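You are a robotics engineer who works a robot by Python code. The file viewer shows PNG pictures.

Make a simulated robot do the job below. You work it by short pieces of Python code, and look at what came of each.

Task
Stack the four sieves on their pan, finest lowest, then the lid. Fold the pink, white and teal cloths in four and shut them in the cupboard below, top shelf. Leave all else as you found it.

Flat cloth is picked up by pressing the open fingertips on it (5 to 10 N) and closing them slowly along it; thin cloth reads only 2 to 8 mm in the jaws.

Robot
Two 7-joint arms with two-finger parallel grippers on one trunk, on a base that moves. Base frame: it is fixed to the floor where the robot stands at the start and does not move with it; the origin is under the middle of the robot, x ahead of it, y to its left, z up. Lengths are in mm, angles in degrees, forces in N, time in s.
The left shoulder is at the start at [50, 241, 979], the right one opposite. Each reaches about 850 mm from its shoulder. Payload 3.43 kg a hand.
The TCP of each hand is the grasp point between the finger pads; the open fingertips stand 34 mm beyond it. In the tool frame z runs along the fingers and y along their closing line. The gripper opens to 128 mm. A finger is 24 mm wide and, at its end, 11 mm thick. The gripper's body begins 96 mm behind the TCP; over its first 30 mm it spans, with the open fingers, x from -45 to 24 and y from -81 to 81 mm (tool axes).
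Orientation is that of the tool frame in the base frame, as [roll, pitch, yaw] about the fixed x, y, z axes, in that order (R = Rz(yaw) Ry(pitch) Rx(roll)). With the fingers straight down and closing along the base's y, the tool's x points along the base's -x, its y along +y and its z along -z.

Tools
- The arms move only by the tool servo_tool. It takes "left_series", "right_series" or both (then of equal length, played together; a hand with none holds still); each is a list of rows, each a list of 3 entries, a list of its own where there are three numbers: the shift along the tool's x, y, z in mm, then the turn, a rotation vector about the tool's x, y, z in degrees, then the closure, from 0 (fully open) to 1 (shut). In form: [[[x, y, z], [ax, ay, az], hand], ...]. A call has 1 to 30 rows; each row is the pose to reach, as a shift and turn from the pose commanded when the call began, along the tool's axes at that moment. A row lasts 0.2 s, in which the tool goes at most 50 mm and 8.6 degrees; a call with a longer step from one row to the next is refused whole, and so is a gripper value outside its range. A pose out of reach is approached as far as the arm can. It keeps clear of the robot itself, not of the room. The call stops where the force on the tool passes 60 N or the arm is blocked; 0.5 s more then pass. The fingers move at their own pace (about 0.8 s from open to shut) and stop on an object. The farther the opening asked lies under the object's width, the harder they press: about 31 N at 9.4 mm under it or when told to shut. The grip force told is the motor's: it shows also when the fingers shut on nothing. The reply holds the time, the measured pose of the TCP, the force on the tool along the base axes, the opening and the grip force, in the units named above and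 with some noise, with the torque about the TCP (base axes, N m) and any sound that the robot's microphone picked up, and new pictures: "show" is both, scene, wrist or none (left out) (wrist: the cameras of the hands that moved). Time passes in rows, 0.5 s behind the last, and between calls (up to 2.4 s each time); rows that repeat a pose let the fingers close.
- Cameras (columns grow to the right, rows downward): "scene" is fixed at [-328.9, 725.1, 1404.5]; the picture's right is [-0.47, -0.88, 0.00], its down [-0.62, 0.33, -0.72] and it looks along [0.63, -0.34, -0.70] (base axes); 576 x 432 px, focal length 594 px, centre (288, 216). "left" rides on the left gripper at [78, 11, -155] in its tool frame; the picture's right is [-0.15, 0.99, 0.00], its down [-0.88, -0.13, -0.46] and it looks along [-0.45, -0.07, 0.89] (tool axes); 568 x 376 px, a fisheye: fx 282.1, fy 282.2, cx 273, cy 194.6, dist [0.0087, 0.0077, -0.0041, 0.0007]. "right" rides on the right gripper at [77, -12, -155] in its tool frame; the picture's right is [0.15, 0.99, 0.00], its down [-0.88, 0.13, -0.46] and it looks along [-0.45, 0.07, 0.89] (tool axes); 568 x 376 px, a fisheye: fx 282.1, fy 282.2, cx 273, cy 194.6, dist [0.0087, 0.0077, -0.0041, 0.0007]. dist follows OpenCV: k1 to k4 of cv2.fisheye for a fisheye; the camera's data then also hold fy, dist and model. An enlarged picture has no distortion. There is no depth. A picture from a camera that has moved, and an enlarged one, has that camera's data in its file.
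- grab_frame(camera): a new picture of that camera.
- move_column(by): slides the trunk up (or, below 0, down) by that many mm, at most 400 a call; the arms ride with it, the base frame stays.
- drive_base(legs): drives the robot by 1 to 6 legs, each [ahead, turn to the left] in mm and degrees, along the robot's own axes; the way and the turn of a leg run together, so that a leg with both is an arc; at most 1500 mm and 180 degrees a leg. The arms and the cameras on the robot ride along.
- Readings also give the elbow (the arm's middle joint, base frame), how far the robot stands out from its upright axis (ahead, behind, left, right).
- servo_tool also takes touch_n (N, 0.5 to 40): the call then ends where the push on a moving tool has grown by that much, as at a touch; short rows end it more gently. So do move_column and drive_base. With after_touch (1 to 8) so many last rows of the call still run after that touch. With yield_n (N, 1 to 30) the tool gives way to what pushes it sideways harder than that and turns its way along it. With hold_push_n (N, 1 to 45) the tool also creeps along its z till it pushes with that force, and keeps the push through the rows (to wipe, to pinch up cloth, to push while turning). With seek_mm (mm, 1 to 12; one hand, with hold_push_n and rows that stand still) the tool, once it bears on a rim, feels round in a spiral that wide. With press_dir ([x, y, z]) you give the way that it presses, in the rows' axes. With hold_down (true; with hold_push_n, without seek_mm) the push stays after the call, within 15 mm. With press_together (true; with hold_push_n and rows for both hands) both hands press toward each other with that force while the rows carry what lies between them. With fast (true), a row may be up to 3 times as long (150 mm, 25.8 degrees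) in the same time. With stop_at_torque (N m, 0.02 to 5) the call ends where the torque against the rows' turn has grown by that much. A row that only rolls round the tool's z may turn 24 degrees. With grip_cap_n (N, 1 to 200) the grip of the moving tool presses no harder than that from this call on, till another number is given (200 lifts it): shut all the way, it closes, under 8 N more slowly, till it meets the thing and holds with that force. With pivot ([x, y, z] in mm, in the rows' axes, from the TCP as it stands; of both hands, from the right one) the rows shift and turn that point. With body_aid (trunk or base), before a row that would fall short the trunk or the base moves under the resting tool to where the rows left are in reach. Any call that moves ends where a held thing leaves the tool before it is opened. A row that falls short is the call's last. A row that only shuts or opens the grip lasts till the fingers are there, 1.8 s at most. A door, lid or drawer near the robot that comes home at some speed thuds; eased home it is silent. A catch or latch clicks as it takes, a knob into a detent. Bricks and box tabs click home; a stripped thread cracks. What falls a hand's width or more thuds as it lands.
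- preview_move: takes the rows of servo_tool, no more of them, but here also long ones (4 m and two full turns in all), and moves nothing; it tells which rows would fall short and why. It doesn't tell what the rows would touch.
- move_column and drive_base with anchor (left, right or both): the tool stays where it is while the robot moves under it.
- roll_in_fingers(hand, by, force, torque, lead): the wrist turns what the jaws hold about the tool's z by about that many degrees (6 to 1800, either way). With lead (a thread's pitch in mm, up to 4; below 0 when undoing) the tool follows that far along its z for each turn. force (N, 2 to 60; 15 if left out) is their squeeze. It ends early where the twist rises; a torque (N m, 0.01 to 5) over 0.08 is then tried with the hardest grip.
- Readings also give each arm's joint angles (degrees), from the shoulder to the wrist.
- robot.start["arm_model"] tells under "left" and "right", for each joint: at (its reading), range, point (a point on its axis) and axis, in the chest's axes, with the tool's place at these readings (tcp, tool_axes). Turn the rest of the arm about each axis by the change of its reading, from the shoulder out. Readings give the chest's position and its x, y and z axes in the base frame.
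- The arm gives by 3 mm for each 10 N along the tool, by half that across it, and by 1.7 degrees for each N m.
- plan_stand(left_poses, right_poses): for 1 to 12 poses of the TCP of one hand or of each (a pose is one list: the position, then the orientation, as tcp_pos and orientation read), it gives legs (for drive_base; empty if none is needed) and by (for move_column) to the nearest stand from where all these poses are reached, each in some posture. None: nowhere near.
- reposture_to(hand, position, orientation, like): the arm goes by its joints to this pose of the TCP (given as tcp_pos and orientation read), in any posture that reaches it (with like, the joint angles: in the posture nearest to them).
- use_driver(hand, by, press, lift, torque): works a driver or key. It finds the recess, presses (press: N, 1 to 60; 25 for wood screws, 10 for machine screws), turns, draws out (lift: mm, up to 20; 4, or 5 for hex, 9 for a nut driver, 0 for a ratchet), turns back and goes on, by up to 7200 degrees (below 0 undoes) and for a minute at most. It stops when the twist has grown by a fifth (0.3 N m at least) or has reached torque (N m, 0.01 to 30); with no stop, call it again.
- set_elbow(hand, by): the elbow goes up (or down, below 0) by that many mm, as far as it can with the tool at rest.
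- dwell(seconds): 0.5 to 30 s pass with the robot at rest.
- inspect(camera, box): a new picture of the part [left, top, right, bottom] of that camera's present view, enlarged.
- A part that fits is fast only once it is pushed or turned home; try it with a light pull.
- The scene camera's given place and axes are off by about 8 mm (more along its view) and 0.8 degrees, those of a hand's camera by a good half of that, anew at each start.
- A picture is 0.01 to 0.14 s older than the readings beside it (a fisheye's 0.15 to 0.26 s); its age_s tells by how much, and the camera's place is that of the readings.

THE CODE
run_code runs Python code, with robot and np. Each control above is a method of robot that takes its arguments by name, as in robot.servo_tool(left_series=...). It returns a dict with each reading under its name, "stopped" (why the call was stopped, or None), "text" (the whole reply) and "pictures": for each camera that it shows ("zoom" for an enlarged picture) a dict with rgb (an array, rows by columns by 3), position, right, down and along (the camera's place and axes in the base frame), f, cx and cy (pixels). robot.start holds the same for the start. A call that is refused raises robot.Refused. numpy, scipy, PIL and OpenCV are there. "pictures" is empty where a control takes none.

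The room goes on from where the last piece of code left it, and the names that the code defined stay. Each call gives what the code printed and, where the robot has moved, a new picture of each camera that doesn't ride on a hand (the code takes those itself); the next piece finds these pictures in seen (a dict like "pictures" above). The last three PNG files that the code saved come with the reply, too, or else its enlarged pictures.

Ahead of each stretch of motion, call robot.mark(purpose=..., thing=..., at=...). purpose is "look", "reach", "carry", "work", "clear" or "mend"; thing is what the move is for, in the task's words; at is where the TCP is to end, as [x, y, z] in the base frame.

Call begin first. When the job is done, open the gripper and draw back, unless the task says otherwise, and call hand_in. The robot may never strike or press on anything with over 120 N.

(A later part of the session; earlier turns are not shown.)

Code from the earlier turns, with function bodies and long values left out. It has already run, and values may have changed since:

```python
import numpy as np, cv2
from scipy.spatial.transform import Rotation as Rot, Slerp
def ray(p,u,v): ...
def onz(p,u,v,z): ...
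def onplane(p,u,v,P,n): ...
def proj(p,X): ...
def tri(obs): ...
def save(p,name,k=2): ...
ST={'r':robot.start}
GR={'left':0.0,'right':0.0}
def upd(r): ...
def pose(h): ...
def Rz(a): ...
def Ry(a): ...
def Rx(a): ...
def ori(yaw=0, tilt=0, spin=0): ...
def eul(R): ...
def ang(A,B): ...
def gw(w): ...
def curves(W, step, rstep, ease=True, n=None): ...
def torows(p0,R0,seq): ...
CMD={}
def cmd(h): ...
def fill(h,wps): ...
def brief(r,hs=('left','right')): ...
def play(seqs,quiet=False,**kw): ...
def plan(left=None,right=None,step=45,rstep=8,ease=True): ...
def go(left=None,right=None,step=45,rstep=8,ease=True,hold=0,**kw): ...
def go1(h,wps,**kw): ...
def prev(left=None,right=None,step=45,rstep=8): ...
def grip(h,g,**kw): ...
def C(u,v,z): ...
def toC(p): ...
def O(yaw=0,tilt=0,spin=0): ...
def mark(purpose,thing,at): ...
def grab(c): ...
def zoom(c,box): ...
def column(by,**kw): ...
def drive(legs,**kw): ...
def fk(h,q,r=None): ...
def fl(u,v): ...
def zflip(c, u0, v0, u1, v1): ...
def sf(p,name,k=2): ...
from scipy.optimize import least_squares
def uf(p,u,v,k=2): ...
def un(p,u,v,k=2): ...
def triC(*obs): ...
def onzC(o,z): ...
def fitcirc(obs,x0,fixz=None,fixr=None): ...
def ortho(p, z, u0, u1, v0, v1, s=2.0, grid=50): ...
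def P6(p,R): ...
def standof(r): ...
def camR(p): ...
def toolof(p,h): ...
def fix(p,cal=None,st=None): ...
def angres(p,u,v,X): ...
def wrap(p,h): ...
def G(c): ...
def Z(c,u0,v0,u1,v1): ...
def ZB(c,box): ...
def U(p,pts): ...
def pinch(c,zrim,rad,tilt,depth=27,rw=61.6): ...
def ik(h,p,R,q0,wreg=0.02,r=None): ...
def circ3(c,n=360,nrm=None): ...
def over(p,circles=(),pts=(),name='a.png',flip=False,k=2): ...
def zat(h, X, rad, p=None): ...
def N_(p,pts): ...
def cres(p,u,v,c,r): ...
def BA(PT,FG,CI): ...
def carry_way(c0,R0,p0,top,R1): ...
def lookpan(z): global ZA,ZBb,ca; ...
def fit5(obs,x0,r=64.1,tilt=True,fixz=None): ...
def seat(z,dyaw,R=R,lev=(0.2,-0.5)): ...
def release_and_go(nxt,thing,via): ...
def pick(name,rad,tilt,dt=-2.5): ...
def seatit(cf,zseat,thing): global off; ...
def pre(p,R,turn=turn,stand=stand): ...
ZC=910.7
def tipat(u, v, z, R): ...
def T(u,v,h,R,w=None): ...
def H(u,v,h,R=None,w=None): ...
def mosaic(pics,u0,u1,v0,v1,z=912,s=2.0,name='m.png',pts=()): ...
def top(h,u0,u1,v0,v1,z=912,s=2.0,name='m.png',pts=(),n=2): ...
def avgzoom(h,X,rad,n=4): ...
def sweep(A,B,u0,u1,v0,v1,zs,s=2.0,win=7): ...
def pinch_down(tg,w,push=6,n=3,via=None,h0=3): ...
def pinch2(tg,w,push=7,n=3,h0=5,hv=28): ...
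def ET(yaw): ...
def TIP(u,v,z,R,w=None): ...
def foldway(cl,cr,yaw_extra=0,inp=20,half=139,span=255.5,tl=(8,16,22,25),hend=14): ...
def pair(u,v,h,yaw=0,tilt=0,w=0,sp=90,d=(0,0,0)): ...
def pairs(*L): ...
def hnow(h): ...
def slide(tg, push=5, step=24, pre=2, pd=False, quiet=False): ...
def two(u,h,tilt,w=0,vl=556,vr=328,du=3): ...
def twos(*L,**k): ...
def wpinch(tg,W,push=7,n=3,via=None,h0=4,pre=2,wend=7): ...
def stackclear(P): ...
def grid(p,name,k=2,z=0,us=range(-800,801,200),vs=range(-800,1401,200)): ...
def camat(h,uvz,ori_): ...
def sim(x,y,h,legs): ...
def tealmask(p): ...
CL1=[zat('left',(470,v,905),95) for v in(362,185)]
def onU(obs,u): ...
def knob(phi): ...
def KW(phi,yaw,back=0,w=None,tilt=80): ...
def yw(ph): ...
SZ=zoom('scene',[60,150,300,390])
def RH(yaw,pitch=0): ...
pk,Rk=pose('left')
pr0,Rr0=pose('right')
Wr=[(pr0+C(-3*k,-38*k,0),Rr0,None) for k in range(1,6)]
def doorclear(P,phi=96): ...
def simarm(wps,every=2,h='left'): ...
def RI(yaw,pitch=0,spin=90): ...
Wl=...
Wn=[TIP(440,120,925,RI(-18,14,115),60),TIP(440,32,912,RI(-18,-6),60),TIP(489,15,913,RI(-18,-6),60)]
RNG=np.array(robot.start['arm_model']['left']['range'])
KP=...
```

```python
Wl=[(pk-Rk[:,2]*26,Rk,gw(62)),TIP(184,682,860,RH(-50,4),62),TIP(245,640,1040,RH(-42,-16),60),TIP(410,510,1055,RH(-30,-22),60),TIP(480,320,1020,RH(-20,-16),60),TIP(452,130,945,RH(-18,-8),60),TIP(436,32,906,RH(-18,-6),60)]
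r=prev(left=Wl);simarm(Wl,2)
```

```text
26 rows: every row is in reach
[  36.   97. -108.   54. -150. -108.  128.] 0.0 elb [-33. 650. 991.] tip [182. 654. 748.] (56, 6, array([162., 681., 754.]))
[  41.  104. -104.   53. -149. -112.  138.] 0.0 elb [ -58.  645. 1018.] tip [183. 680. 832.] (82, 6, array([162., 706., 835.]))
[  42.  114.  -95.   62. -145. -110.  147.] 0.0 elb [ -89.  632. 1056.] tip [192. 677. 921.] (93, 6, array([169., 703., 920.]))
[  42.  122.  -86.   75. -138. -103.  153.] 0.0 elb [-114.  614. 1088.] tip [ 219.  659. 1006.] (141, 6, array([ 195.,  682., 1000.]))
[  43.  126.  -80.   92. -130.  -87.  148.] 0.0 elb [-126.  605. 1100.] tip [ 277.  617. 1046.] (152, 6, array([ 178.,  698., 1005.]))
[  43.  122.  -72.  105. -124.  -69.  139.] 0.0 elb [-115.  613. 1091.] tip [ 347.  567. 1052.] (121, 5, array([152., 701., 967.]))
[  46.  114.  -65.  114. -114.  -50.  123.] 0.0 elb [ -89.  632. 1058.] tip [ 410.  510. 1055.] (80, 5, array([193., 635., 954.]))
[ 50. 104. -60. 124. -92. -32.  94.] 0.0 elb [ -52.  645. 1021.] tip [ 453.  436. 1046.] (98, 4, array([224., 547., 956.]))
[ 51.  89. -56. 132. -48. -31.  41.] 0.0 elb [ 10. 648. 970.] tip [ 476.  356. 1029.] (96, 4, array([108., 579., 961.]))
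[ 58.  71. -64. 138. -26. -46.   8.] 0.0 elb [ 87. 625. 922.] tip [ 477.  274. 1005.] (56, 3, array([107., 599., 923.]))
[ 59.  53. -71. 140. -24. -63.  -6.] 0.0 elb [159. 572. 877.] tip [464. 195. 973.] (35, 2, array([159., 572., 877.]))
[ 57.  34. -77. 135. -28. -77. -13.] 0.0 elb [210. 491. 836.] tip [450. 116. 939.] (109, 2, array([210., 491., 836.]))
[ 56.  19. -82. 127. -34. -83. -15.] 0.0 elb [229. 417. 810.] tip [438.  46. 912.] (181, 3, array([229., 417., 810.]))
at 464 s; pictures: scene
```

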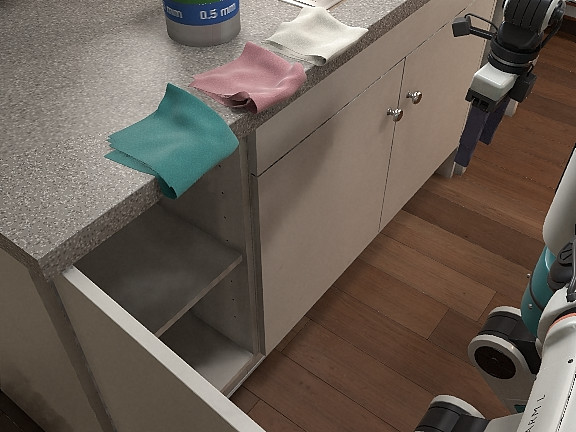

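```python
Wl=[(pk+C(-4,4,0),Rk,gw(62)),(pk+C(-32,28,4),Rk,gw(62)),TIP(172,684,865,RH(-50,4),62),TIP(245,640,1048,RH(-42,-16),60),TIP(410,510,1062,RH(-30,-20),60),TIP(478,370,1040,RH(-22,-16),60)]
Wr=[(pr0+C(-3*k,-38*k,0),Rr0,None) for k in (0.1,0.5,1.3,2.8,4.2,5)]
r=prev(left=Wl,right=Wr)
if 'every row' in r['text']:
    mark('clear','cupboard',Wl[-1][0])
    S=plan(Wl[1:],Wr[1:],step=42)
    S['left']=[(pk,Rk,gw(62))]*2+[(p,R,min(g,gw(60))) for p,R,g in S['left']];S['right']=[(pr0,Rr0,GR['right'])]*2+S['right']
    r=play(S)
    print(doorclear(fk('left',r['left_joint angles'])[0]))
    save(G('left'),'b.png',2)
```

```text
18 rows: every row is in reach
  left uvz [ 449.8  385.2 1034.9] ori [74.0, 0.4, 93.1] F [-0.9, -0.3, -0.6] w 60.1 gf 0.0 q [41, 91, -43, 130, -45, -26, 43] elb [ -2. 649. 983.]
  right uvz [ 224.8 -229.6  806.9] ori [-179.9, -5.5, 21.3] F [4.2, -0.8, 2.2] w 69.8 gf 0.0 q [85, 85, -69, 138, -82, 97, 56] elb [  10. -452.  980.]
  > left joints allow a turn about the tool's z of: [260.0, -130.0]
  > right joints allow a turn about the tool's z of: [110.0, -220.0]
(110, 4, array([101., 587., 978.]))
at 469 s; pictures: scene, b.png
```

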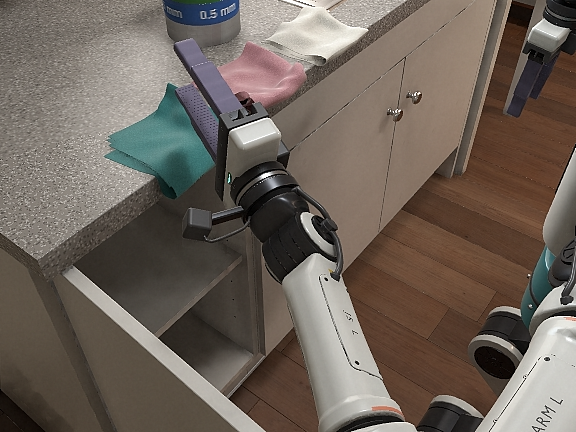

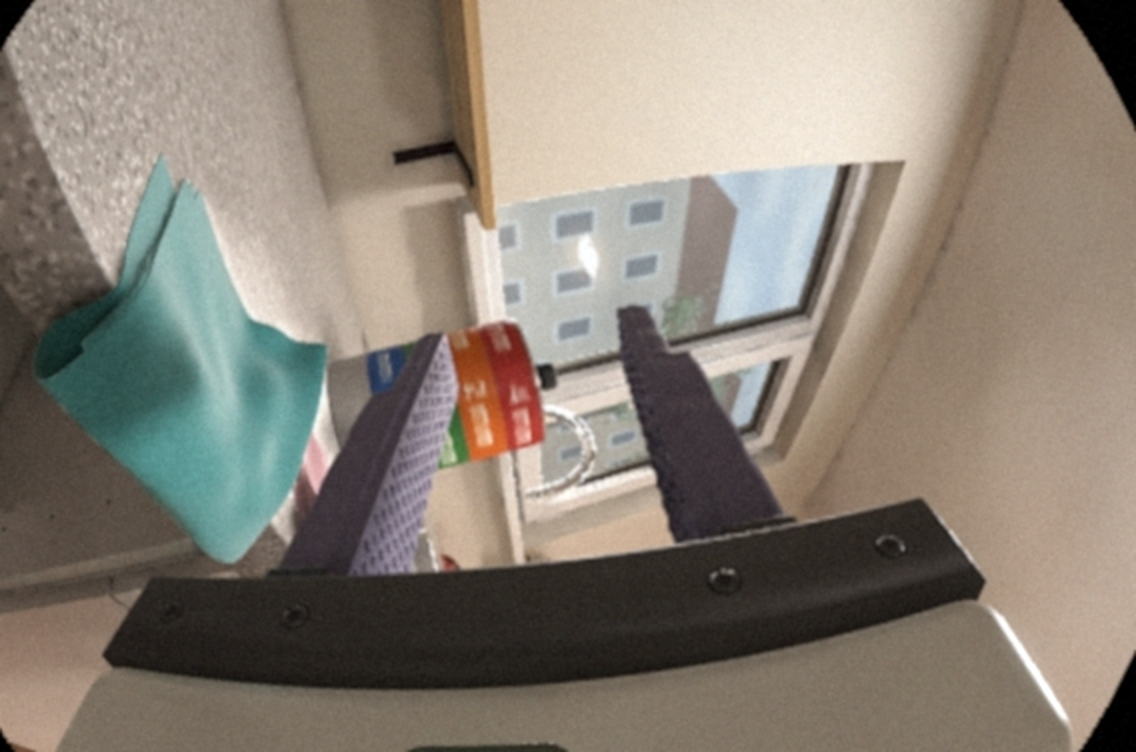

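```python
def ikel(p,R,q0,ez,h='left'):
    def res(q):
        P,T_=fk(h,q);return np.r_[P[7]-p,3*np.degrees(Rot.from_matrix(T_.T@R).as_rotvec()),0.5*(P[3][2]-ez),0.005*(q-q0)]
    s=least_squares(res,np.clip(q0,RNG[:,0]+3.1,RNG[:,1]-3.1),bounds=(RNG[:,0]+3,RNG[:,1]-3));return s.x
def simarm(wps,every=2,h='left',q0=None):
    q0=np.array(ST['r'][h+'_joint angles']) if q0 is None else q0
    for i,(p_,R_,g_) in enumerate(plan(**{h:wps})[h]):
        q0,e=ik(h,p_,R_,q0)
        if i%every==0: P,_=fk(h,q0);print(q0.round(),round(e,1),'elb',toC(P[3]).round(),'tip',toC(p_+34*R_[:,2]).round(),doorclear(P)[:2])
    return q0
Wl=[TIP(470,200,985,RH(-18,-8),60),TIP(440,70,925,RH(-18,-4),60),TIP(436,32,908,RH(-18,-4),60)]
qn=np.array(ST['r']['left_joint angles'])
for dz in(70,120):
    q1=qn
    for k in range(1,5): q1=ikel(*pose('left'),q1,983+dz*k/4)
    print(dz,q1.round());simarm(Wl,1,q0=q1)
```

```text
70 [ -1. 105.  -8. 131. -55. -37.  61.]
[-13. 110.   1. 133. -49. -44.  57.] 0.0 elb [  28.  628. 1077.] tip [ 479.  347. 1034.] (161, 4)
[-26. 121.  12. 137. -39. -56.  54.] 0.0 elb [  71.  601. 1115.] tip [ 479.  307. 1023.] (194, 4)
[-34. 131.  20. 139. -30. -66.  51.] 0.0 elb [ 114.  566. 1139.] tip [ 477.  267. 1010.] (225, 4)
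[-40. 140.  28. 140. -20. -74.  49.] 0.0 elb [ 154.  526. 1151.] tip [474. 227. 995.] (256, 4)
[-51. 144.  40. 140. -13. -80.  41.] 0.0 elb [ 191.  507. 1129.] tip [468. 188. 980.] (260, 2)
[-63. 144.  53. 139. -11. -82.  30.] 6.1 elb [ 219.  504. 1084.] tip [459. 150. 963.] (231, 3)
[-63. 144.  55. 140.  -8. -75.  29.] 29.8 elb [ 219.  503. 1085.] tip [449. 112. 945.] (231, 2)
[-63. 144.  57. 139.  -6. -68.  28.] 54.4 elb [ 219.  503. 1085.] tip [441.  74. 927.] (232, 2)
[-63. 144.  57. 138.  -5. -62.  28.] 74.5 elb [ 219.  503. 1085.] tip [437.  46. 914.] (232, 2)
[-63. 144.  57. 137.  -5. -59.  27.] 84.2 elb [ 219.  503. 1085.] tip [436.  32. 908.] (232, 2)
120 [ -5. 115.  -9. 131. -57. -46.  70.]
[-13. 119.  -2. 133. -51. -51.  65.] 0.0 elb [  37.  610. 1115.] tip [ 479.  347. 1034.] (174, 4)
[-24. 127.   8. 137. -40. -60.  59.] 0.0 elb [  77.  583. 1141.] tip [ 479.  307. 1023.] (205, 4)
[-32. 136.  16. 139. -30. -68.  56.] 0.0 elb [ 117.  549. 1158.] tip [ 477.  267. 1010.] (236, 4)
[-38. 144.  25. 140. -20. -76.  53.] 0.0 elb [ 154.  511. 1167.] tip [474. 227. 995.] (267, 4)
[-51. 144.  40. 140. -13. -80.  41.] 0.0 elb [ 191.  507. 1129.] tip [468. 188. 980.] (260, 2)
[-63. 144.  53. 139. -11. -82.  30.] 6.1 elb [ 219.  504. 1084.] tip [459. 150. 963.] (231, 3)
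[-63. 144.  55. 140.  -8. -75.  29.] 29.8 elb [ 219.  503. 1085.] tip [449. 112. 945.] (231, 2)
[-63. 144.  57. 139.  -6. -68.  28.] 54.4 elb [ 219.  503. 1085.] tip [441.  74. 927.] (232, 2)
[-63. 144.  57. 138.  -5. -62.  28.] 74.5 elb [ 219.  503. 1085.] tip [437.  46. 914.] (232, 2)
[-63. 144.  57. 137.  -5. -59.  27.] 84.2 elb [ 219.  503. 1085.] tip [436.  32. 908.] (232, 2)
at 469 s; pictures: none, as the robot has not moved
```

```python
for Wl in([TIP(490,250,1060,RH(-18,4),60),TIP(470,100,1010,RH(-18,8),60),TIP(440,36,935,RH(-18,0),60),TIP(436,32,908,RH(-18,-4),60)],
          [TIP(490,270,1040,RH(-18,14),60),TIP(470,120,980,RH(-18,20),60),TIP(440,40,925,RH(-18,6),60),TIP(436,32,908,RH(-18,-4),60)]):
    simarm(Wl,1);r=prev(left=Wl)
```

```text
[ 49.  87. -45. 133. -19. -26.  16.] 0.0 elb [ 16. 647. 968.] tip [ 482.  348. 1048.] (108, 3)
[ 67.  77. -52. 135.  16. -39. -16.] 0.0 elb [ 67. 636. 954.] tip [ 488.  307. 1058.] (97, 3)
[ 78.  65. -55. 135.  30. -57. -26.] 0.0 elb [130. 610. 958.] tip [ 490.  264. 1061.] (82, 3)
[ 83.  54. -58. 134.  31. -69. -26.] 0.0 elb [179. 576. 963.] tip [ 489.  221. 1057.] (93, 2)
[ 84.  45. -61. 133.  26. -76. -23.] 0.0 elb [215. 540. 963.] tip [ 486.  178. 1046.] (109, 3)
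[ 85.  36. -65. 131.  22. -82. -20.] 0.0 elb [243. 502. 961.] tip [ 481.  137. 1030.] (130, 2)
[ 84.  28. -69. 130.  17. -88. -18.] 0.0 elb [262. 464. 956.] tip [ 470.   99. 1009.] (156, 3)
[ 81.  22. -76. 131.   5. -91. -13.] 0.0 elb [272. 434. 936.] tip [455.  67. 984.] (173, 2)
[ 77.  18. -84. 129.  -7. -93.  -9.] 0.0 elb [274. 410. 912.] tip [443.  43. 951.] (188, 2)
[ 74.  17. -91. 127. -18. -93.  -5.] 0.0 elb [270. 403. 891.] tip [438.  33. 922.] (192, 3)
[ 72.  17. -94. 126. -24. -92.  -3.] 0.0 elb [267. 403. 881.] tip [436.  32. 908.] (192, 3)
11 rows: every row is in reach
[ 45.  90. -42. 132. -23. -24.  22.] 0.0 elb [  5. 648. 976.] tip [ 482.  359. 1044.] (114, 4)
[ 59.  84. -46. 134.  18. -31. -15.] 0.0 elb [ 33. 644. 964.] tip [ 487.  337. 1047.] (114, 3)
[ 70.  75. -49. 134.  37. -45. -31.] 0.0 elb [ 75. 633. 958.] tip [ 490.  311. 1045.] (99, 3)
[ 79.  66. -51. 132.  46. -61. -36.] 0.0 elb [125. 613. 962.] tip [ 490.  283. 1042.] (86, 2)
[ 84.  56. -54. 130.  47. -72. -34.] 0.0 elb [169. 584. 970.] tip [ 489.  246. 1036.] (97, 2)
[ 86.  48. -57. 130.  43. -78. -30.] 0.0 elb [203. 554. 971.] tip [ 487.  205. 1023.] (109, 3)
[ 86.  40. -61. 129.  38. -83. -26.] 0.0 elb [230. 522. 971.] tip [ 482.  166. 1005.] (125, 3)
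[ 86.  33. -65. 129.  35. -88. -22.] 0.0 elb [251. 488. 969.] tip [473. 129. 985.] (145, 2)
[ 84.  27. -70. 130.  24. -91. -17.] 0.0 elb [265. 457. 954.] tip [461.  94. 966.] (161, 3)
[ 81.  21. -78. 130.  10. -93. -12.] 0.0 elb [274. 426. 934.] tip [448.  61. 945.] (179, 3)
[ 77.  17. -87. 129.  -6. -94.  -7.] 0.0 elb [275. 406. 910.] tip [439.  38. 922.] (192, 3)
[ 75.  16. -93. 127. -18. -93.  -3.] 0.0 elb [272. 402. 896.] tip [437.  33. 912.] (193, 2)
[ 74.  16. -96. 126. -23. -93.  -1.] 0.0 elb [271. 402. 890.] tip [436.  32. 908.] (193, 3)
13 rows: every row is in reach
at 469 s; pictures: scene
```

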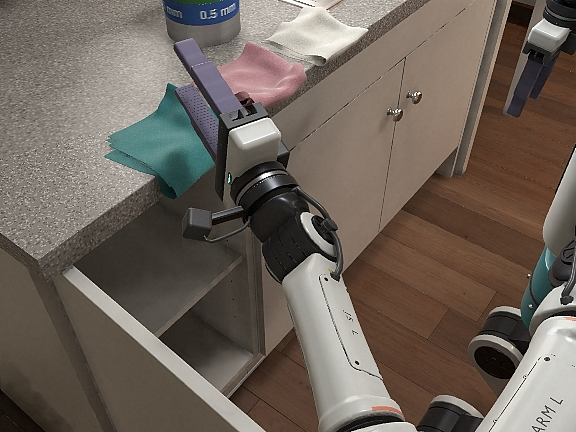

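```python
Wl=[TIP(490,270,1052,RH(-18,15),60),TIP(470,120,985,RH(-18,20),60),TIP(438,40,928,RH(-18,6),60),TIP(432,34,910,RH(-18,-3),60)]
mark('reach','white cloth',TIP(489,15,913,RH(-18,-3),60)[0])
r=go(left=Wl,step=42)
L10=G('left');save(L10,'b.png',2);ZW=zat('left',(490,30,910),80);save(ZW,'a.png',2);print(toC(L10['position']))
```

```text
off target left [2.7 3.8 6.4] 0.3
  left uvz [403.8  46.7 914.6] ori [87.1, 0.2, 97.2] F [-2.3, -1.9, -2.0] w 60.1 gf 0.1 q [73, 17, -92, 127, -20, -93, -3] elb [269. 406. 888.]
  > left joints allow a turn about the tool's z of: [190.0, -190.0]
[281.5 168.1 922.1]
at 472 s; pictures: scene, b.png, a.png
```

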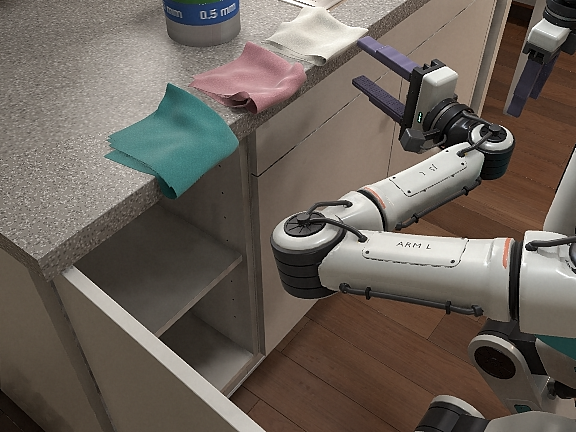

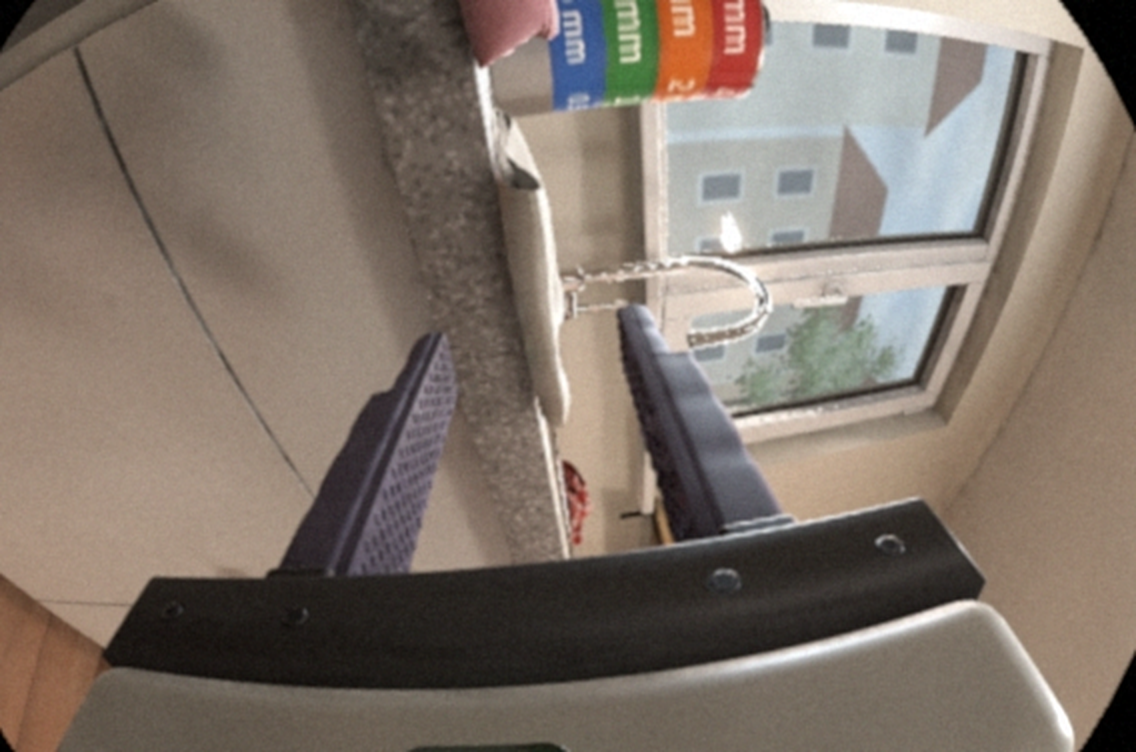

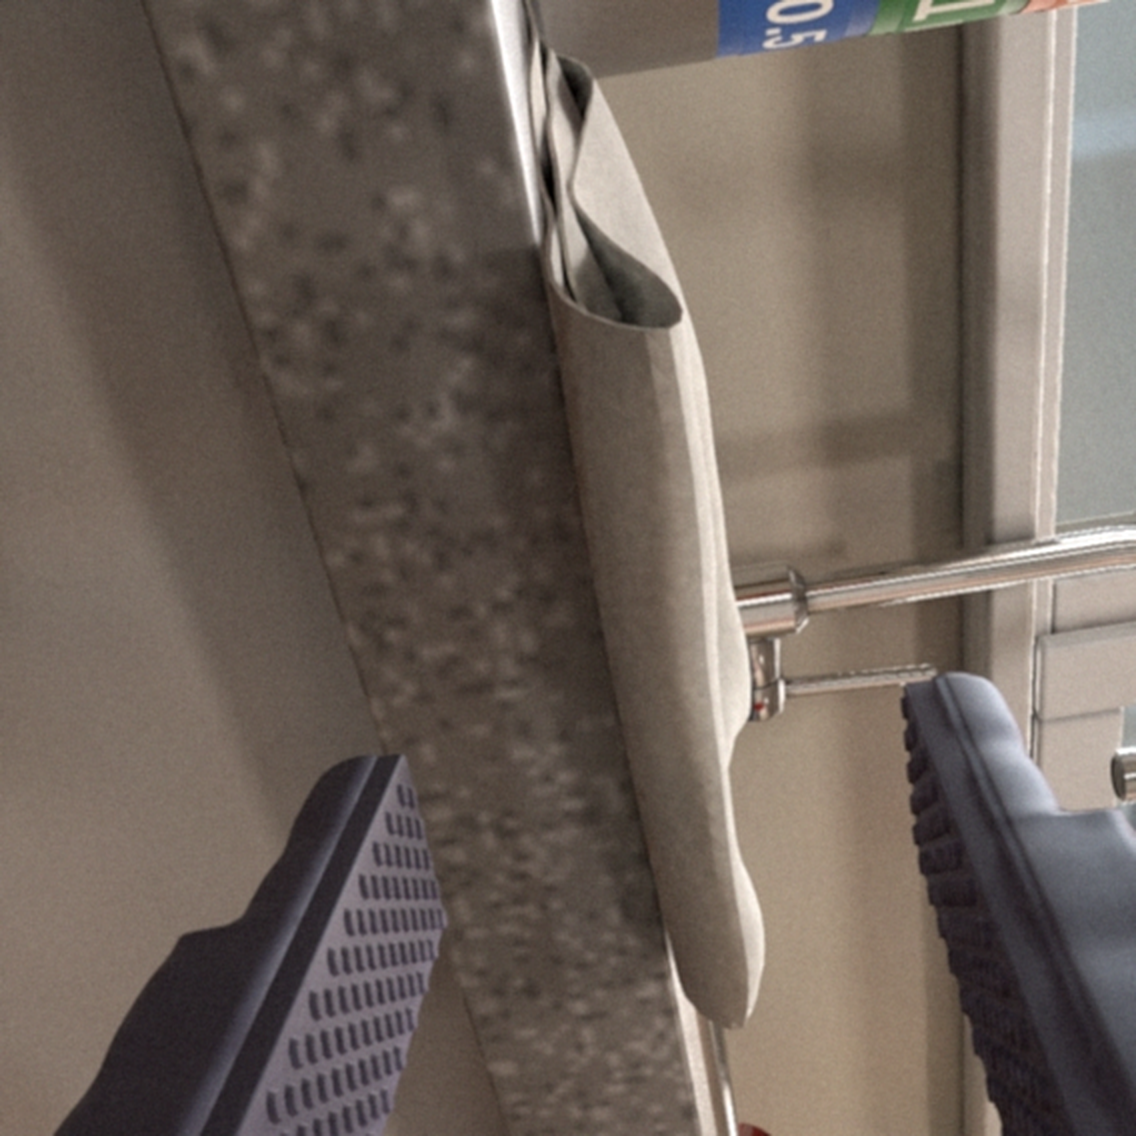

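```python
print([onzC(un(CL1[1],*px),ZC) for px in[(985,128),(835,352),(398,952),(300,1090)]])
print([onzC(un(CL1[0],*px),ZC) for px in[(965,5),(815,222),(325,912)]])
print([onU(un(ZW,*px),494) for px in[(492,5),(537,235),(668,935),(695,1130),(142,5),(500,1130)]])
print([onU(un(ZW,*px),466) for px in[(556,290),(682,318),(690,1000),(762,950)]])
r=upd(robot.dwell(seconds=0.5));print(hnow('left'))
```

```text
[array([493.8, 294.5, 910.7]), array([495.2, 255.1, 910.7]), array([492.3, 121.7, 910.7]), array([492. ,  84.6, 910.7])]
[array([495.2, 472.8, 910.7]), array([495.8, 438.5, 910.7]), array([495.1, 292.6, 910.7])]
[array([494. , 113.5, 912. ]), array([494. ,  86.4, 912.3]), array([494. , -43.3, 912.5]), array([ 494. , -101.8,  910.6]), array([494. , 119.2, 872.3]), array([494. , -92.2, 871. ])]
[array([466. ,  90.7, 914.6]), array([466. ,  85.1, 928.5]), array([466. , -31.4, 915.4]), array([466. , -22.1, 928.5])]
(np.float64(436.1564848625819), np.float64(36.449134415763865), np.float64(5.920149482805073))
at 473 s; pictures: scene
```

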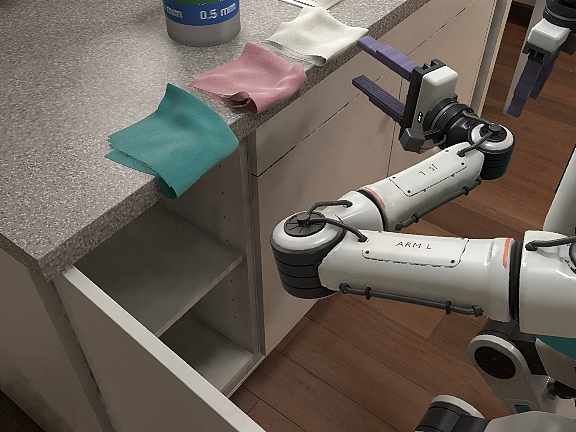

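```python
CMD.clear()
RWp=RH(-10,0)
Wl=[TIP(462,22,915,RH(-12,0),54),TIP(487.3,15,914.5,RWp,52)]
r=prev(left=Wl)
if 'every row' in r['text']:
    mark('reach','white cloth',Wl[-1][0])
    r=go(left=Wl,step=14,touch_n=7);print(hnow('left'))
    save(zat('left',(485,20,912),60),'a.png',1)
    if not r.get('stopped'):
        r=grip('left',1.0)
        save(G('left'),'b.png',2)
```

```text
2 rows: every row is in reach
  left uvz [453.5  21.5 913.2] ori [89.9, 0.1, 105.2] F [1.6, 1.9, 0.7] w 53.3 gf 0.2 q [73, 7, -88, 112, -16, -94, -5] elb [276. 356. 888.]
  > left joints allow a turn about the tool's z of: [180.0, -180.0]
(np.float64(486.96364981119973), np.float64(15.684282351010992), np.float64(2.559341074058807))
  left uvz [453.5  21.5 913.1] ori [89.9, 0.1, 105.2] F [2.3, 2.2, 1.0] w 2.8 gf 31.4 q [73, 7, -88, 112, -16, -94, -5] elb [276. 356. 888.]
  > left joints allow a turn about the tool's z of: [180.0, -180.0]
at 477 s; pictures: scene, a.png, b.png
```

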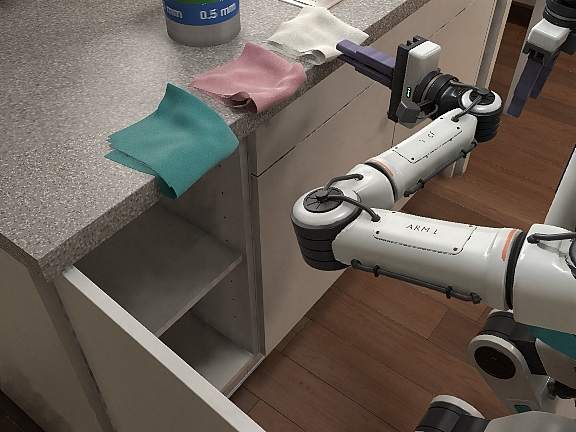

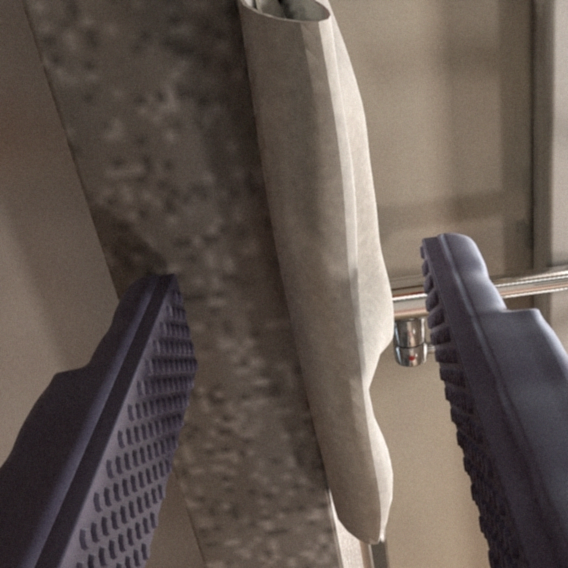

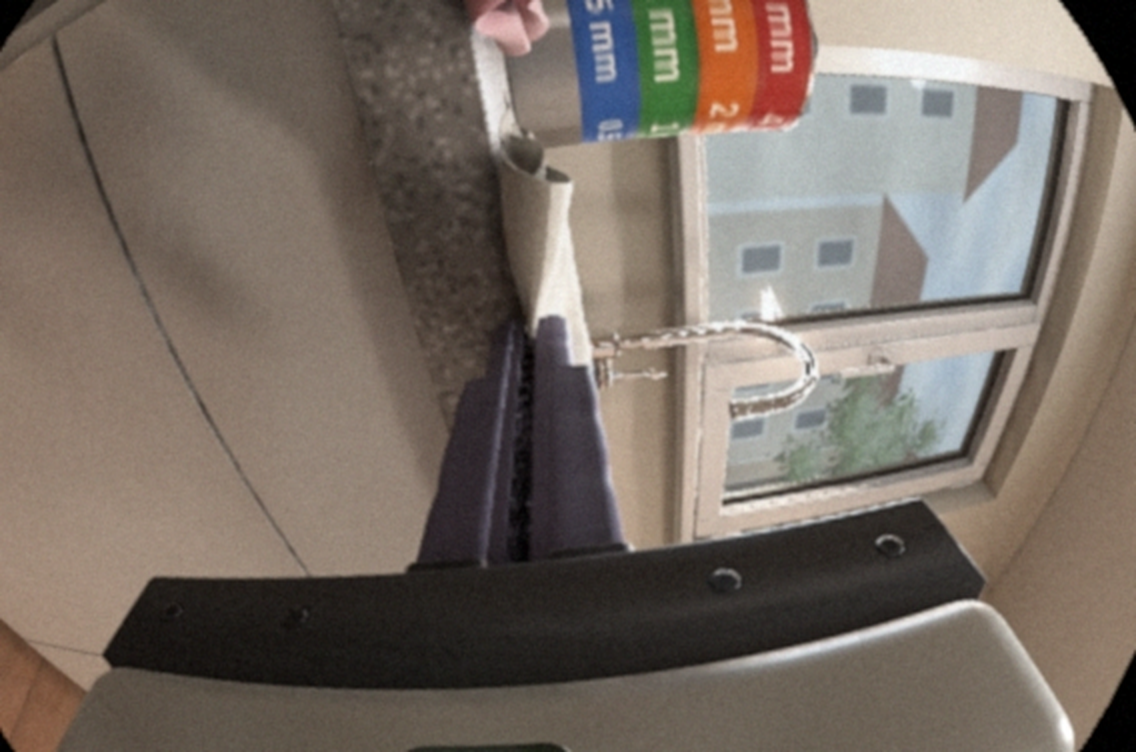

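```python
Wl=[TIP(480,17,955,RH(-11,10),0),TIP(455,24,1000,RH(-13,28),0),TIP(415,34,965,RH(-14,42),0),TIP(412,60,860,RH(-14,44),0),TIP(440,165,740,RH(-8,34),0),TIP(495,285,680,RH(0,24),0)]
r=prev(left=Wl);simarm(Wl,1)
```

```text
16 rows: every row is in reach
[ 76.   8. -83. 114.  -8. -96. -10.] 0.0 elb [280. 355. 903.] tip [485.  16. 934.] (240, 2)
[  80.    6.  -73.  115.    7. -100.  -17.] 0.0 elb [285. 347. 926.] tip [478.  18. 962.] (251, 2)
[  84.    4.  -64.  112.   19. -104.  -23.] 0.0 elb [288. 335. 951.] tip [468.  20. 989.] (269, 3)
[  86.    1.  -58.  109.   29. -109.  -26.] 0.0 elb [289. 324. 968.] tip [ 455.   24. 1000.] (285, 3)
[  90.    3.  -58.  109.   41. -112.  -22.] 0.0 elb [289. 330. 990.] tip [431.  30. 985.] (288, 3)
[  91.    4.  -60.  110.   50. -112.  -18.] 0.0 elb [289. 340. 994.] tip [413.  36. 955.] (281, 3)
[  86.    7.  -64.  115.   47. -110.  -16.] 0.0 elb [289. 356. 966.] tip [411.  45. 911.] (255, 3)
[  82.   11.  -67.  118.   44. -107.  -15.] 0.0 elb [285. 375. 939.] tip [412.  57. 867.] (228, 3)
[  77.   16.  -72.  123.   36. -105.  -12.] 0.0 elb [277. 401. 914.] tip [415.  77. 828.] (198, 3)
[  73.   22.  -77.  128.   28. -101.  -10.] 0.0 elb [263. 433. 893.] tip [420. 105. 794.] (164, 3)
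[ 69.  29. -82. 130.  20. -96.  -8.] 0.0 elb [244. 467. 878.] tip [429. 136. 764.] (130, 2)
[ 65.  36. -86. 130.  12. -90.  -6.] 0.0 elb [221. 499. 867.] tip [442. 169. 737.] (100, 2)
[ 62.  41. -88. 129.   3. -84.  -4.] 0.0 elb [199. 524. 860.] tip [458. 204. 714.] (78, 3)
[ 59.  46. -90. 126.  -4. -78.   0.] 0.0 elb [178. 545. 858.] tip [475. 242. 696.] (59, 3)
[ 57.  49. -91. 123.  -9. -74.   3.] 0.0 elb [164. 558. 859.] tip [488. 271. 684.] (47, 2)
[ 56.  51. -91. 122. -11. -72.   5.] 0.0 elb [158. 563. 859.] tip [495. 285. 680.] (43, 3)
at 477 s; pictures: scene
```

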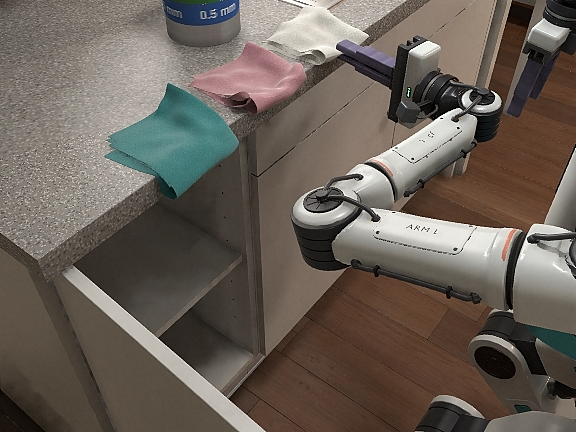

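```python
W1=[TIP(480,17,955,RH(-11,8),0),TIP(455,24,1000,RH(-14,22),0),TIP(418,38,965,RH(-18,36),0),TIP(415,66,860,RH(-16,40),0),TIP(450,165,740,RH(2,32),0),TIP(515,290,680,RH(20,24),0)]
W2=[TIP(620,350,668,RH(12,22),0),TIP(740,365,660,RH(-8,20),0)]
r=prev(left=W1+W2);simarm(W1+W2,1)
```

```text
21 rows: every row is in reach
[ 76.   8. -83. 114.  -8. -96. -10.] 0.0 elb [280. 355. 904.] tip [484.  16. 936.] (240, 2)
[  80.    6.  -73.  115.    7. -100.  -17.] 0.0 elb [286. 349. 930.] tip [475.  18. 971.] (251, 3)
[  84.    4.  -63.  114.   20. -105.  -23.] 0.0 elb [289. 340. 954.] tip [460.  22. 998.] (266, 3)
[  85.    4.  -58.  114.   29. -109.  -26.] 0.0 elb [289. 337. 959.] tip [441.  29. 992.] (269, 2)
[  84.    5.  -56.  116.   38. -112.  -26.] 0.0 elb [289. 342. 958.] tip [420.  37. 970.] (264, 2)
[  80.    7.  -58.  119.   38. -112.  -23.] 0.0 elb [286. 353. 935.] tip [414.  46. 929.] (248, 3)
[  75.   10.  -62.  122.   35. -110.  -22.] 0.0 elb [280. 371. 909.] tip [414.  58. 886.] (225, 2)
[  71.   14.  -66.  124.   30. -108.  -19.] 0.0 elb [271. 389. 885.] tip [417.  74. 844.] (205, 2)
[  67.   17.  -72.  126.   21. -107.  -15.] 0.0 elb [260. 408. 864.] tip [424.  98. 807.] (187, 3)
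[  63.   21.  -76.  127.   13. -105.  -11.] 0.0 elb [246. 429. 847.] tip [434. 127. 774.] (167, 3)
[  60.   26.  -80.  125.    6. -102.   -7.] 0.0 elb [231. 450. 834.] tip [447. 159. 745.] (148, 3)
[  57.   29.  -83.  122.    0. -100.   -3.] 0.0 elb [219. 466. 826.] tip [464. 194. 720.] (133, 2)
[ 55.  32. -84. 118.  -4. -98.   1.] 0.0 elb [208. 480. 822.] tip [482. 231. 700.] (121, 3)
[ 54.  34. -84. 113.  -8. -95.   4.] 0.0 elb [200. 490. 820.] tip [503. 269. 685.] (112, 3)
[ 54.  37. -84. 109.  -9. -89.   6.] 0.0 elb [192. 506. 826.] tip [529. 305. 677.] (96, 2)
[ 55.  40. -84. 104.  -8. -78.   5.] 0.0 elb [188. 521. 837.] tip [566. 328. 672.] (82, 2)
[ 57.  41. -83.  96.  -7. -67.   5.] 0.0 elb [190. 524. 845.] tip [607. 345. 669.] (79, 3)
[ 59.  42. -84.  87.  -7. -52.   4.] 0.0 elb [193. 527. 853.] tip [649. 357. 666.] (76, 3)
[ 61.  40. -84.  74.  -8. -34.   3.] 0.0 elb [202. 520. 859.] tip [692. 364. 663.] (82, 3)
[ 63.  37. -84.  62.  -9. -21.   2.] 0.0 elb [215. 503. 860.] tip [725. 365. 661.] (97, 3)
[ 63.  34. -84.  55. -10. -14.   2.] 0.0 elb [222. 491. 859.] tip [740. 365. 660.] (108, 2)
at 477 s; pictures: scene
```

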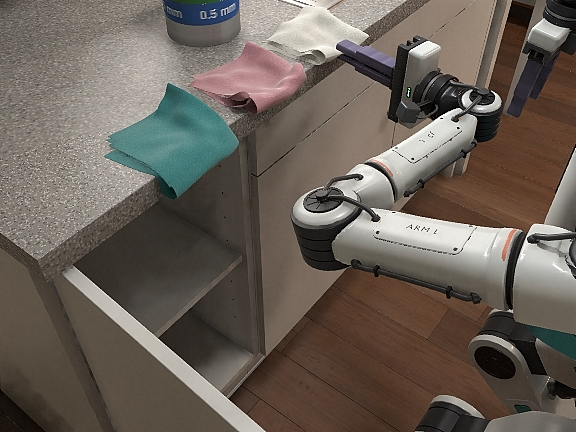

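```python
mark('carry','white cloth',W1[-1][0])
r=go(left=W1[:2],step=28)
save(G('left'),'b.png',2);save(zoom('scene',[250,0,430,135]),'a.png',1)
```

```text
left uvz [ 423.2   32.4 1010.9] ori [111.8, -0.1, 101.2] F [1.1, -0.4, 0.5] w 2.8 gf 30.8 q [84, 4, -61, 114, 23, -106, -23] elb [289. 339. 958.]
  > left joints allow a turn about the tool's z of: [200.0, -100.0]
at 479 s; pictures: scene, b.png, a.png
```

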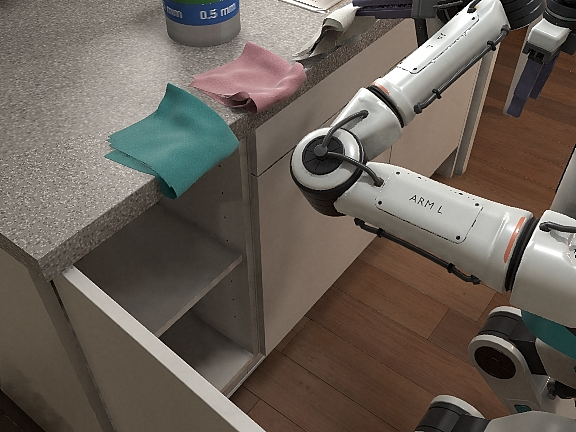

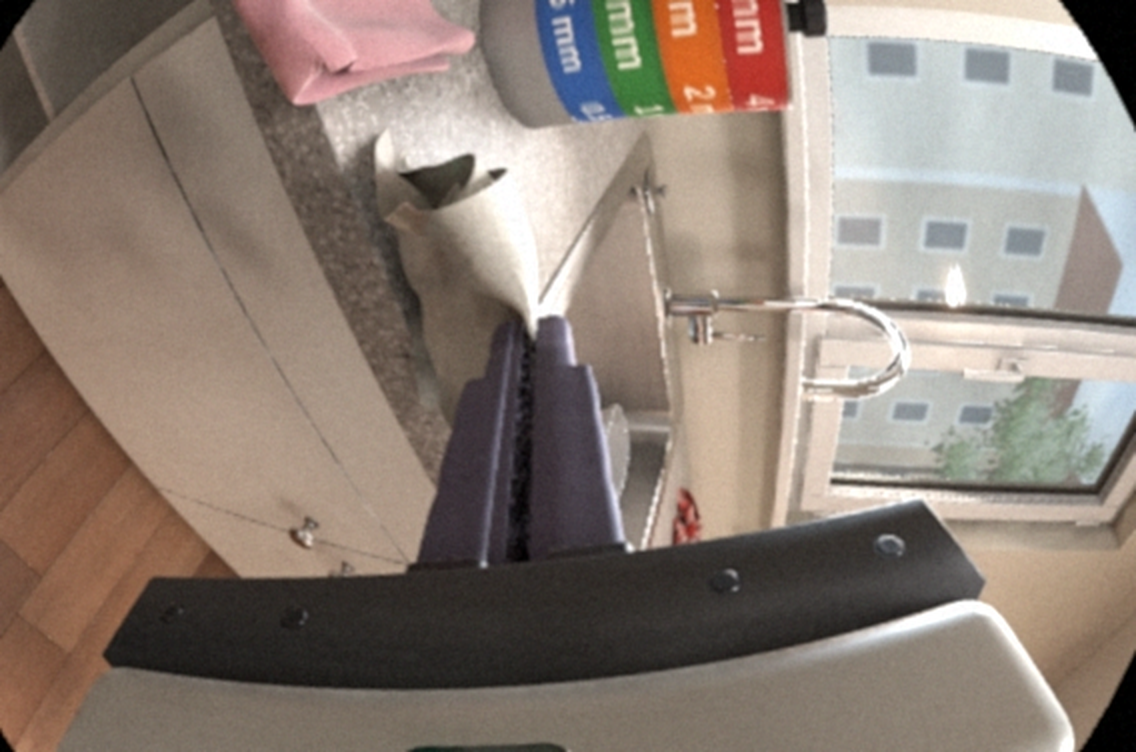

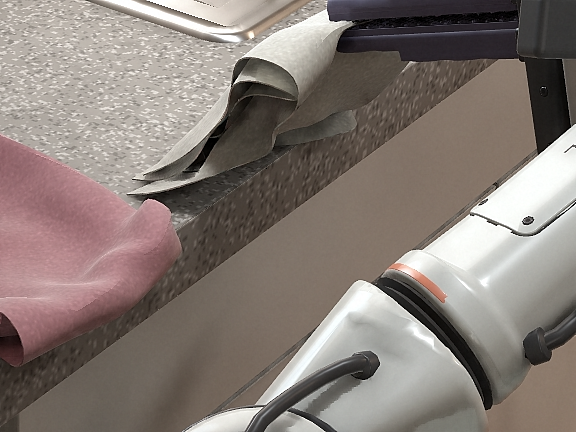

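```python
r=go(left=W1[2:],step=32)
L11=G('left');save(L11,'b.png',2);S11=zoom('scene',[130,150,370,330]);save(S11,'a.png',2)
```

```text
left uvz [485.3 279.9 692.3] ori [114.1, -0.1, 135.2] F [-2.0, 1.9, 1.3] w 2.8 gf 31.1 q [62, 34, -95, 110, -2, -95, 14] elb [219. 491. 853.]
  > left joints allow a turn about the tool's z of: [230.0, -210.0]
at 483 s; pictures: scene, b.png, a.png
```

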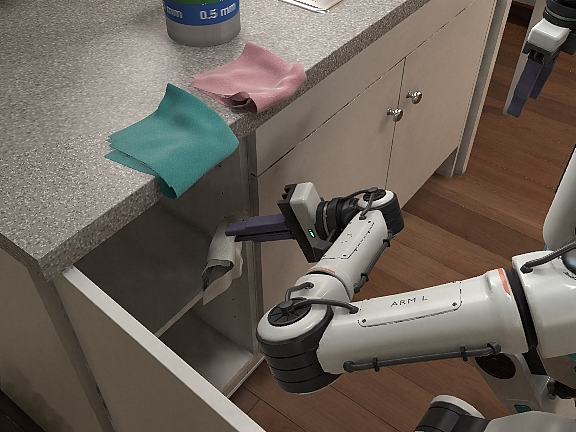

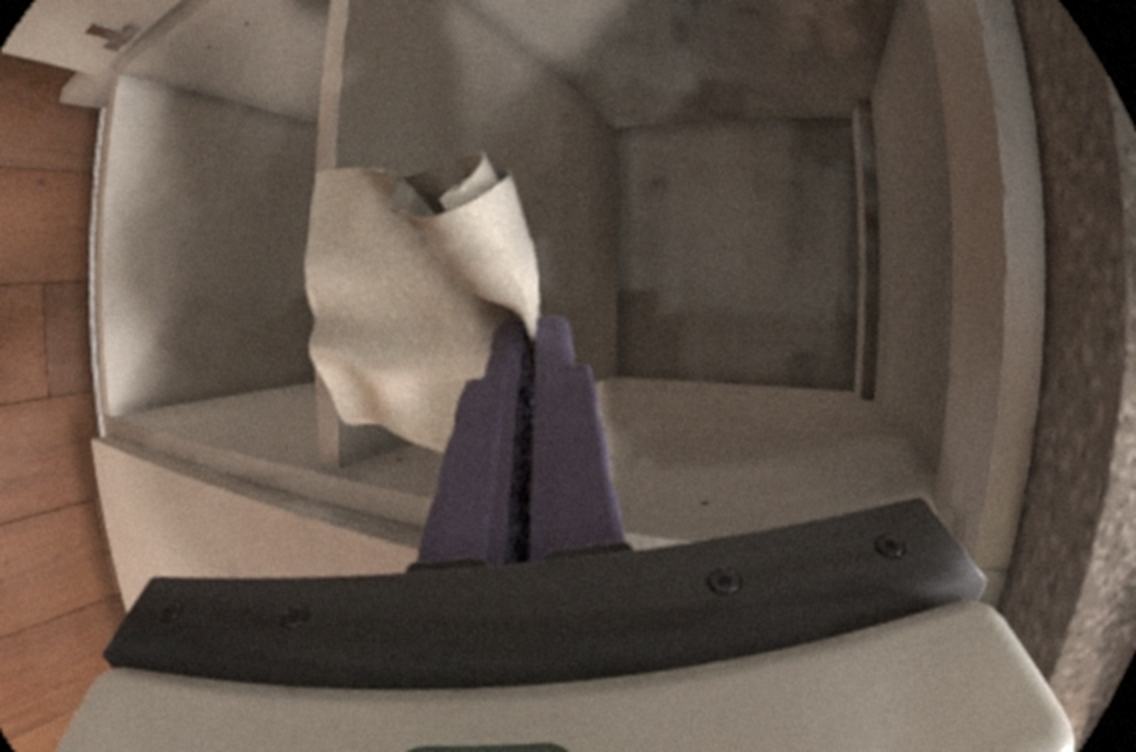

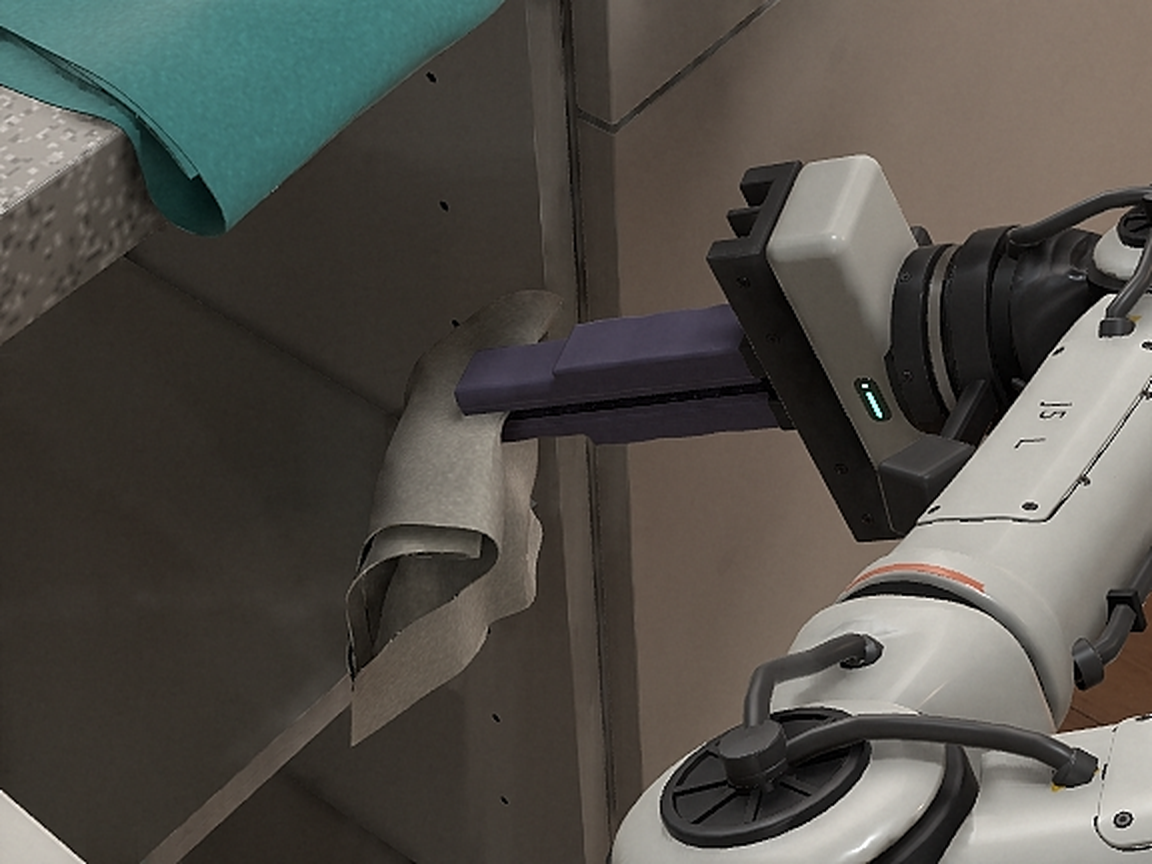

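```python
ZS=ZB('left',[130,180,230,260]);save(ZS,'a.png',1);print(ZS['rgb'].shape)
X,e=triC(un(L11,340,465),un(SZ,797,378));print('shelf FR',X,e);zs_=X[2]
print('bottom FR',triC(un(L11,107,415),un(SZ,838,735)))
print('front edge',[onzC(un(L11,*px),zs_) for px in[(340,465),(335,165),(345,5)]])
print('left wall',[onzC(un(L11,*px),zs_) for px in[(460,2),(560,75),(615,128)]],'back right',onzC(un(L11,618,378),zs_))
print('low corner',triC(un(L11,317,170),un(S11,352,745)))
print('right wall',[onU(un(L11,*px),552) for px in[(110,432),(400,510)]])
print('top',[onU(un(L11,*px),552) for px in[(952,200),(1000,200)]],toC(L11['position']))
```

```text
(568, 568, 3)
shelf FR [568.4 212.4 515.7] [2.0, 2.0]
bottom FR (array([556.1, 211. , 159.4]), [2.4, 2.4])
front edge [array([570.6, 210.8, 515.7]), array([571.7, 395.3, 515.7]), array([569.5, 506.4, 515.7])]
left wall [array([700.2, 570.3, 515.7]), array([907.2, 577.5, 515.7]), array([1104.5,  570.7,  515.7])] back right [1119.2  201.7  515.7]
low corner (array([515.5, 374.9, 561.2]), [1.1, 1.1])
right wall [array([552. , 193.7, 167. ]), array([552. , 199.5, 579.6])]
top [array([552. , 351.6, 830.8]), array([552. , 353.1, 851. ])] [333.  306.7 769.6]
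at 483 s; pictures: a.png
```

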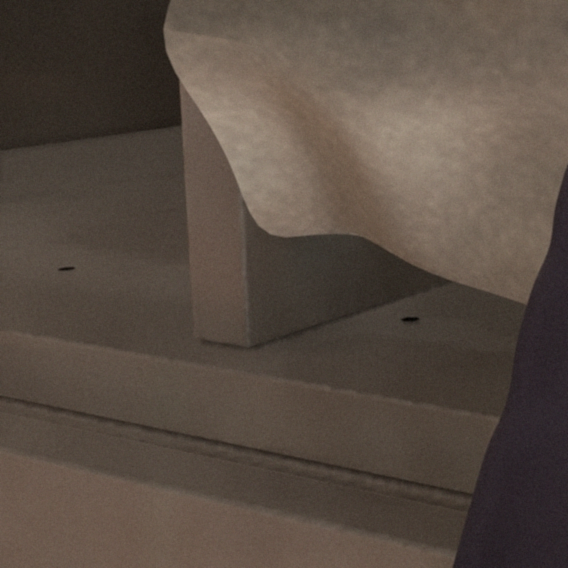

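```python
W2=[TIP(620,350,672,RH(12,22),0),TIP(738,368,662,RH(-9,20),0)]
r=prev(left=W2)
if 'every row' in r['text']:
    mark('carry','white cloth',TIP(765,368,531,RH(-10,36),0)[0])
    r=go(left=W2,step=34)
    print(doorclear(fk('left',r['left_joint angles'])[0]),r['stands out'])
    L12=G('left');save(L12,'b.png',2)
```

```text
7 rows: every row is in reach
  left uvz [705.5 373.2 672.6] ori [109.9, 0.2, 106.1] F [0.3, 0.5, 1.6] w 2.8 gf 30.5 q [66, 35, -91, 55, -17, -13, 14] elb [225. 496. 871.]
  > left joints allow a turn about the tool's z of: [250.0, -340.0]
(102, 2, array([225., 497., 871.])) [810.0, 280.0, 460.0, 610.0]
at 486 s; pictures: scene, b.png
```

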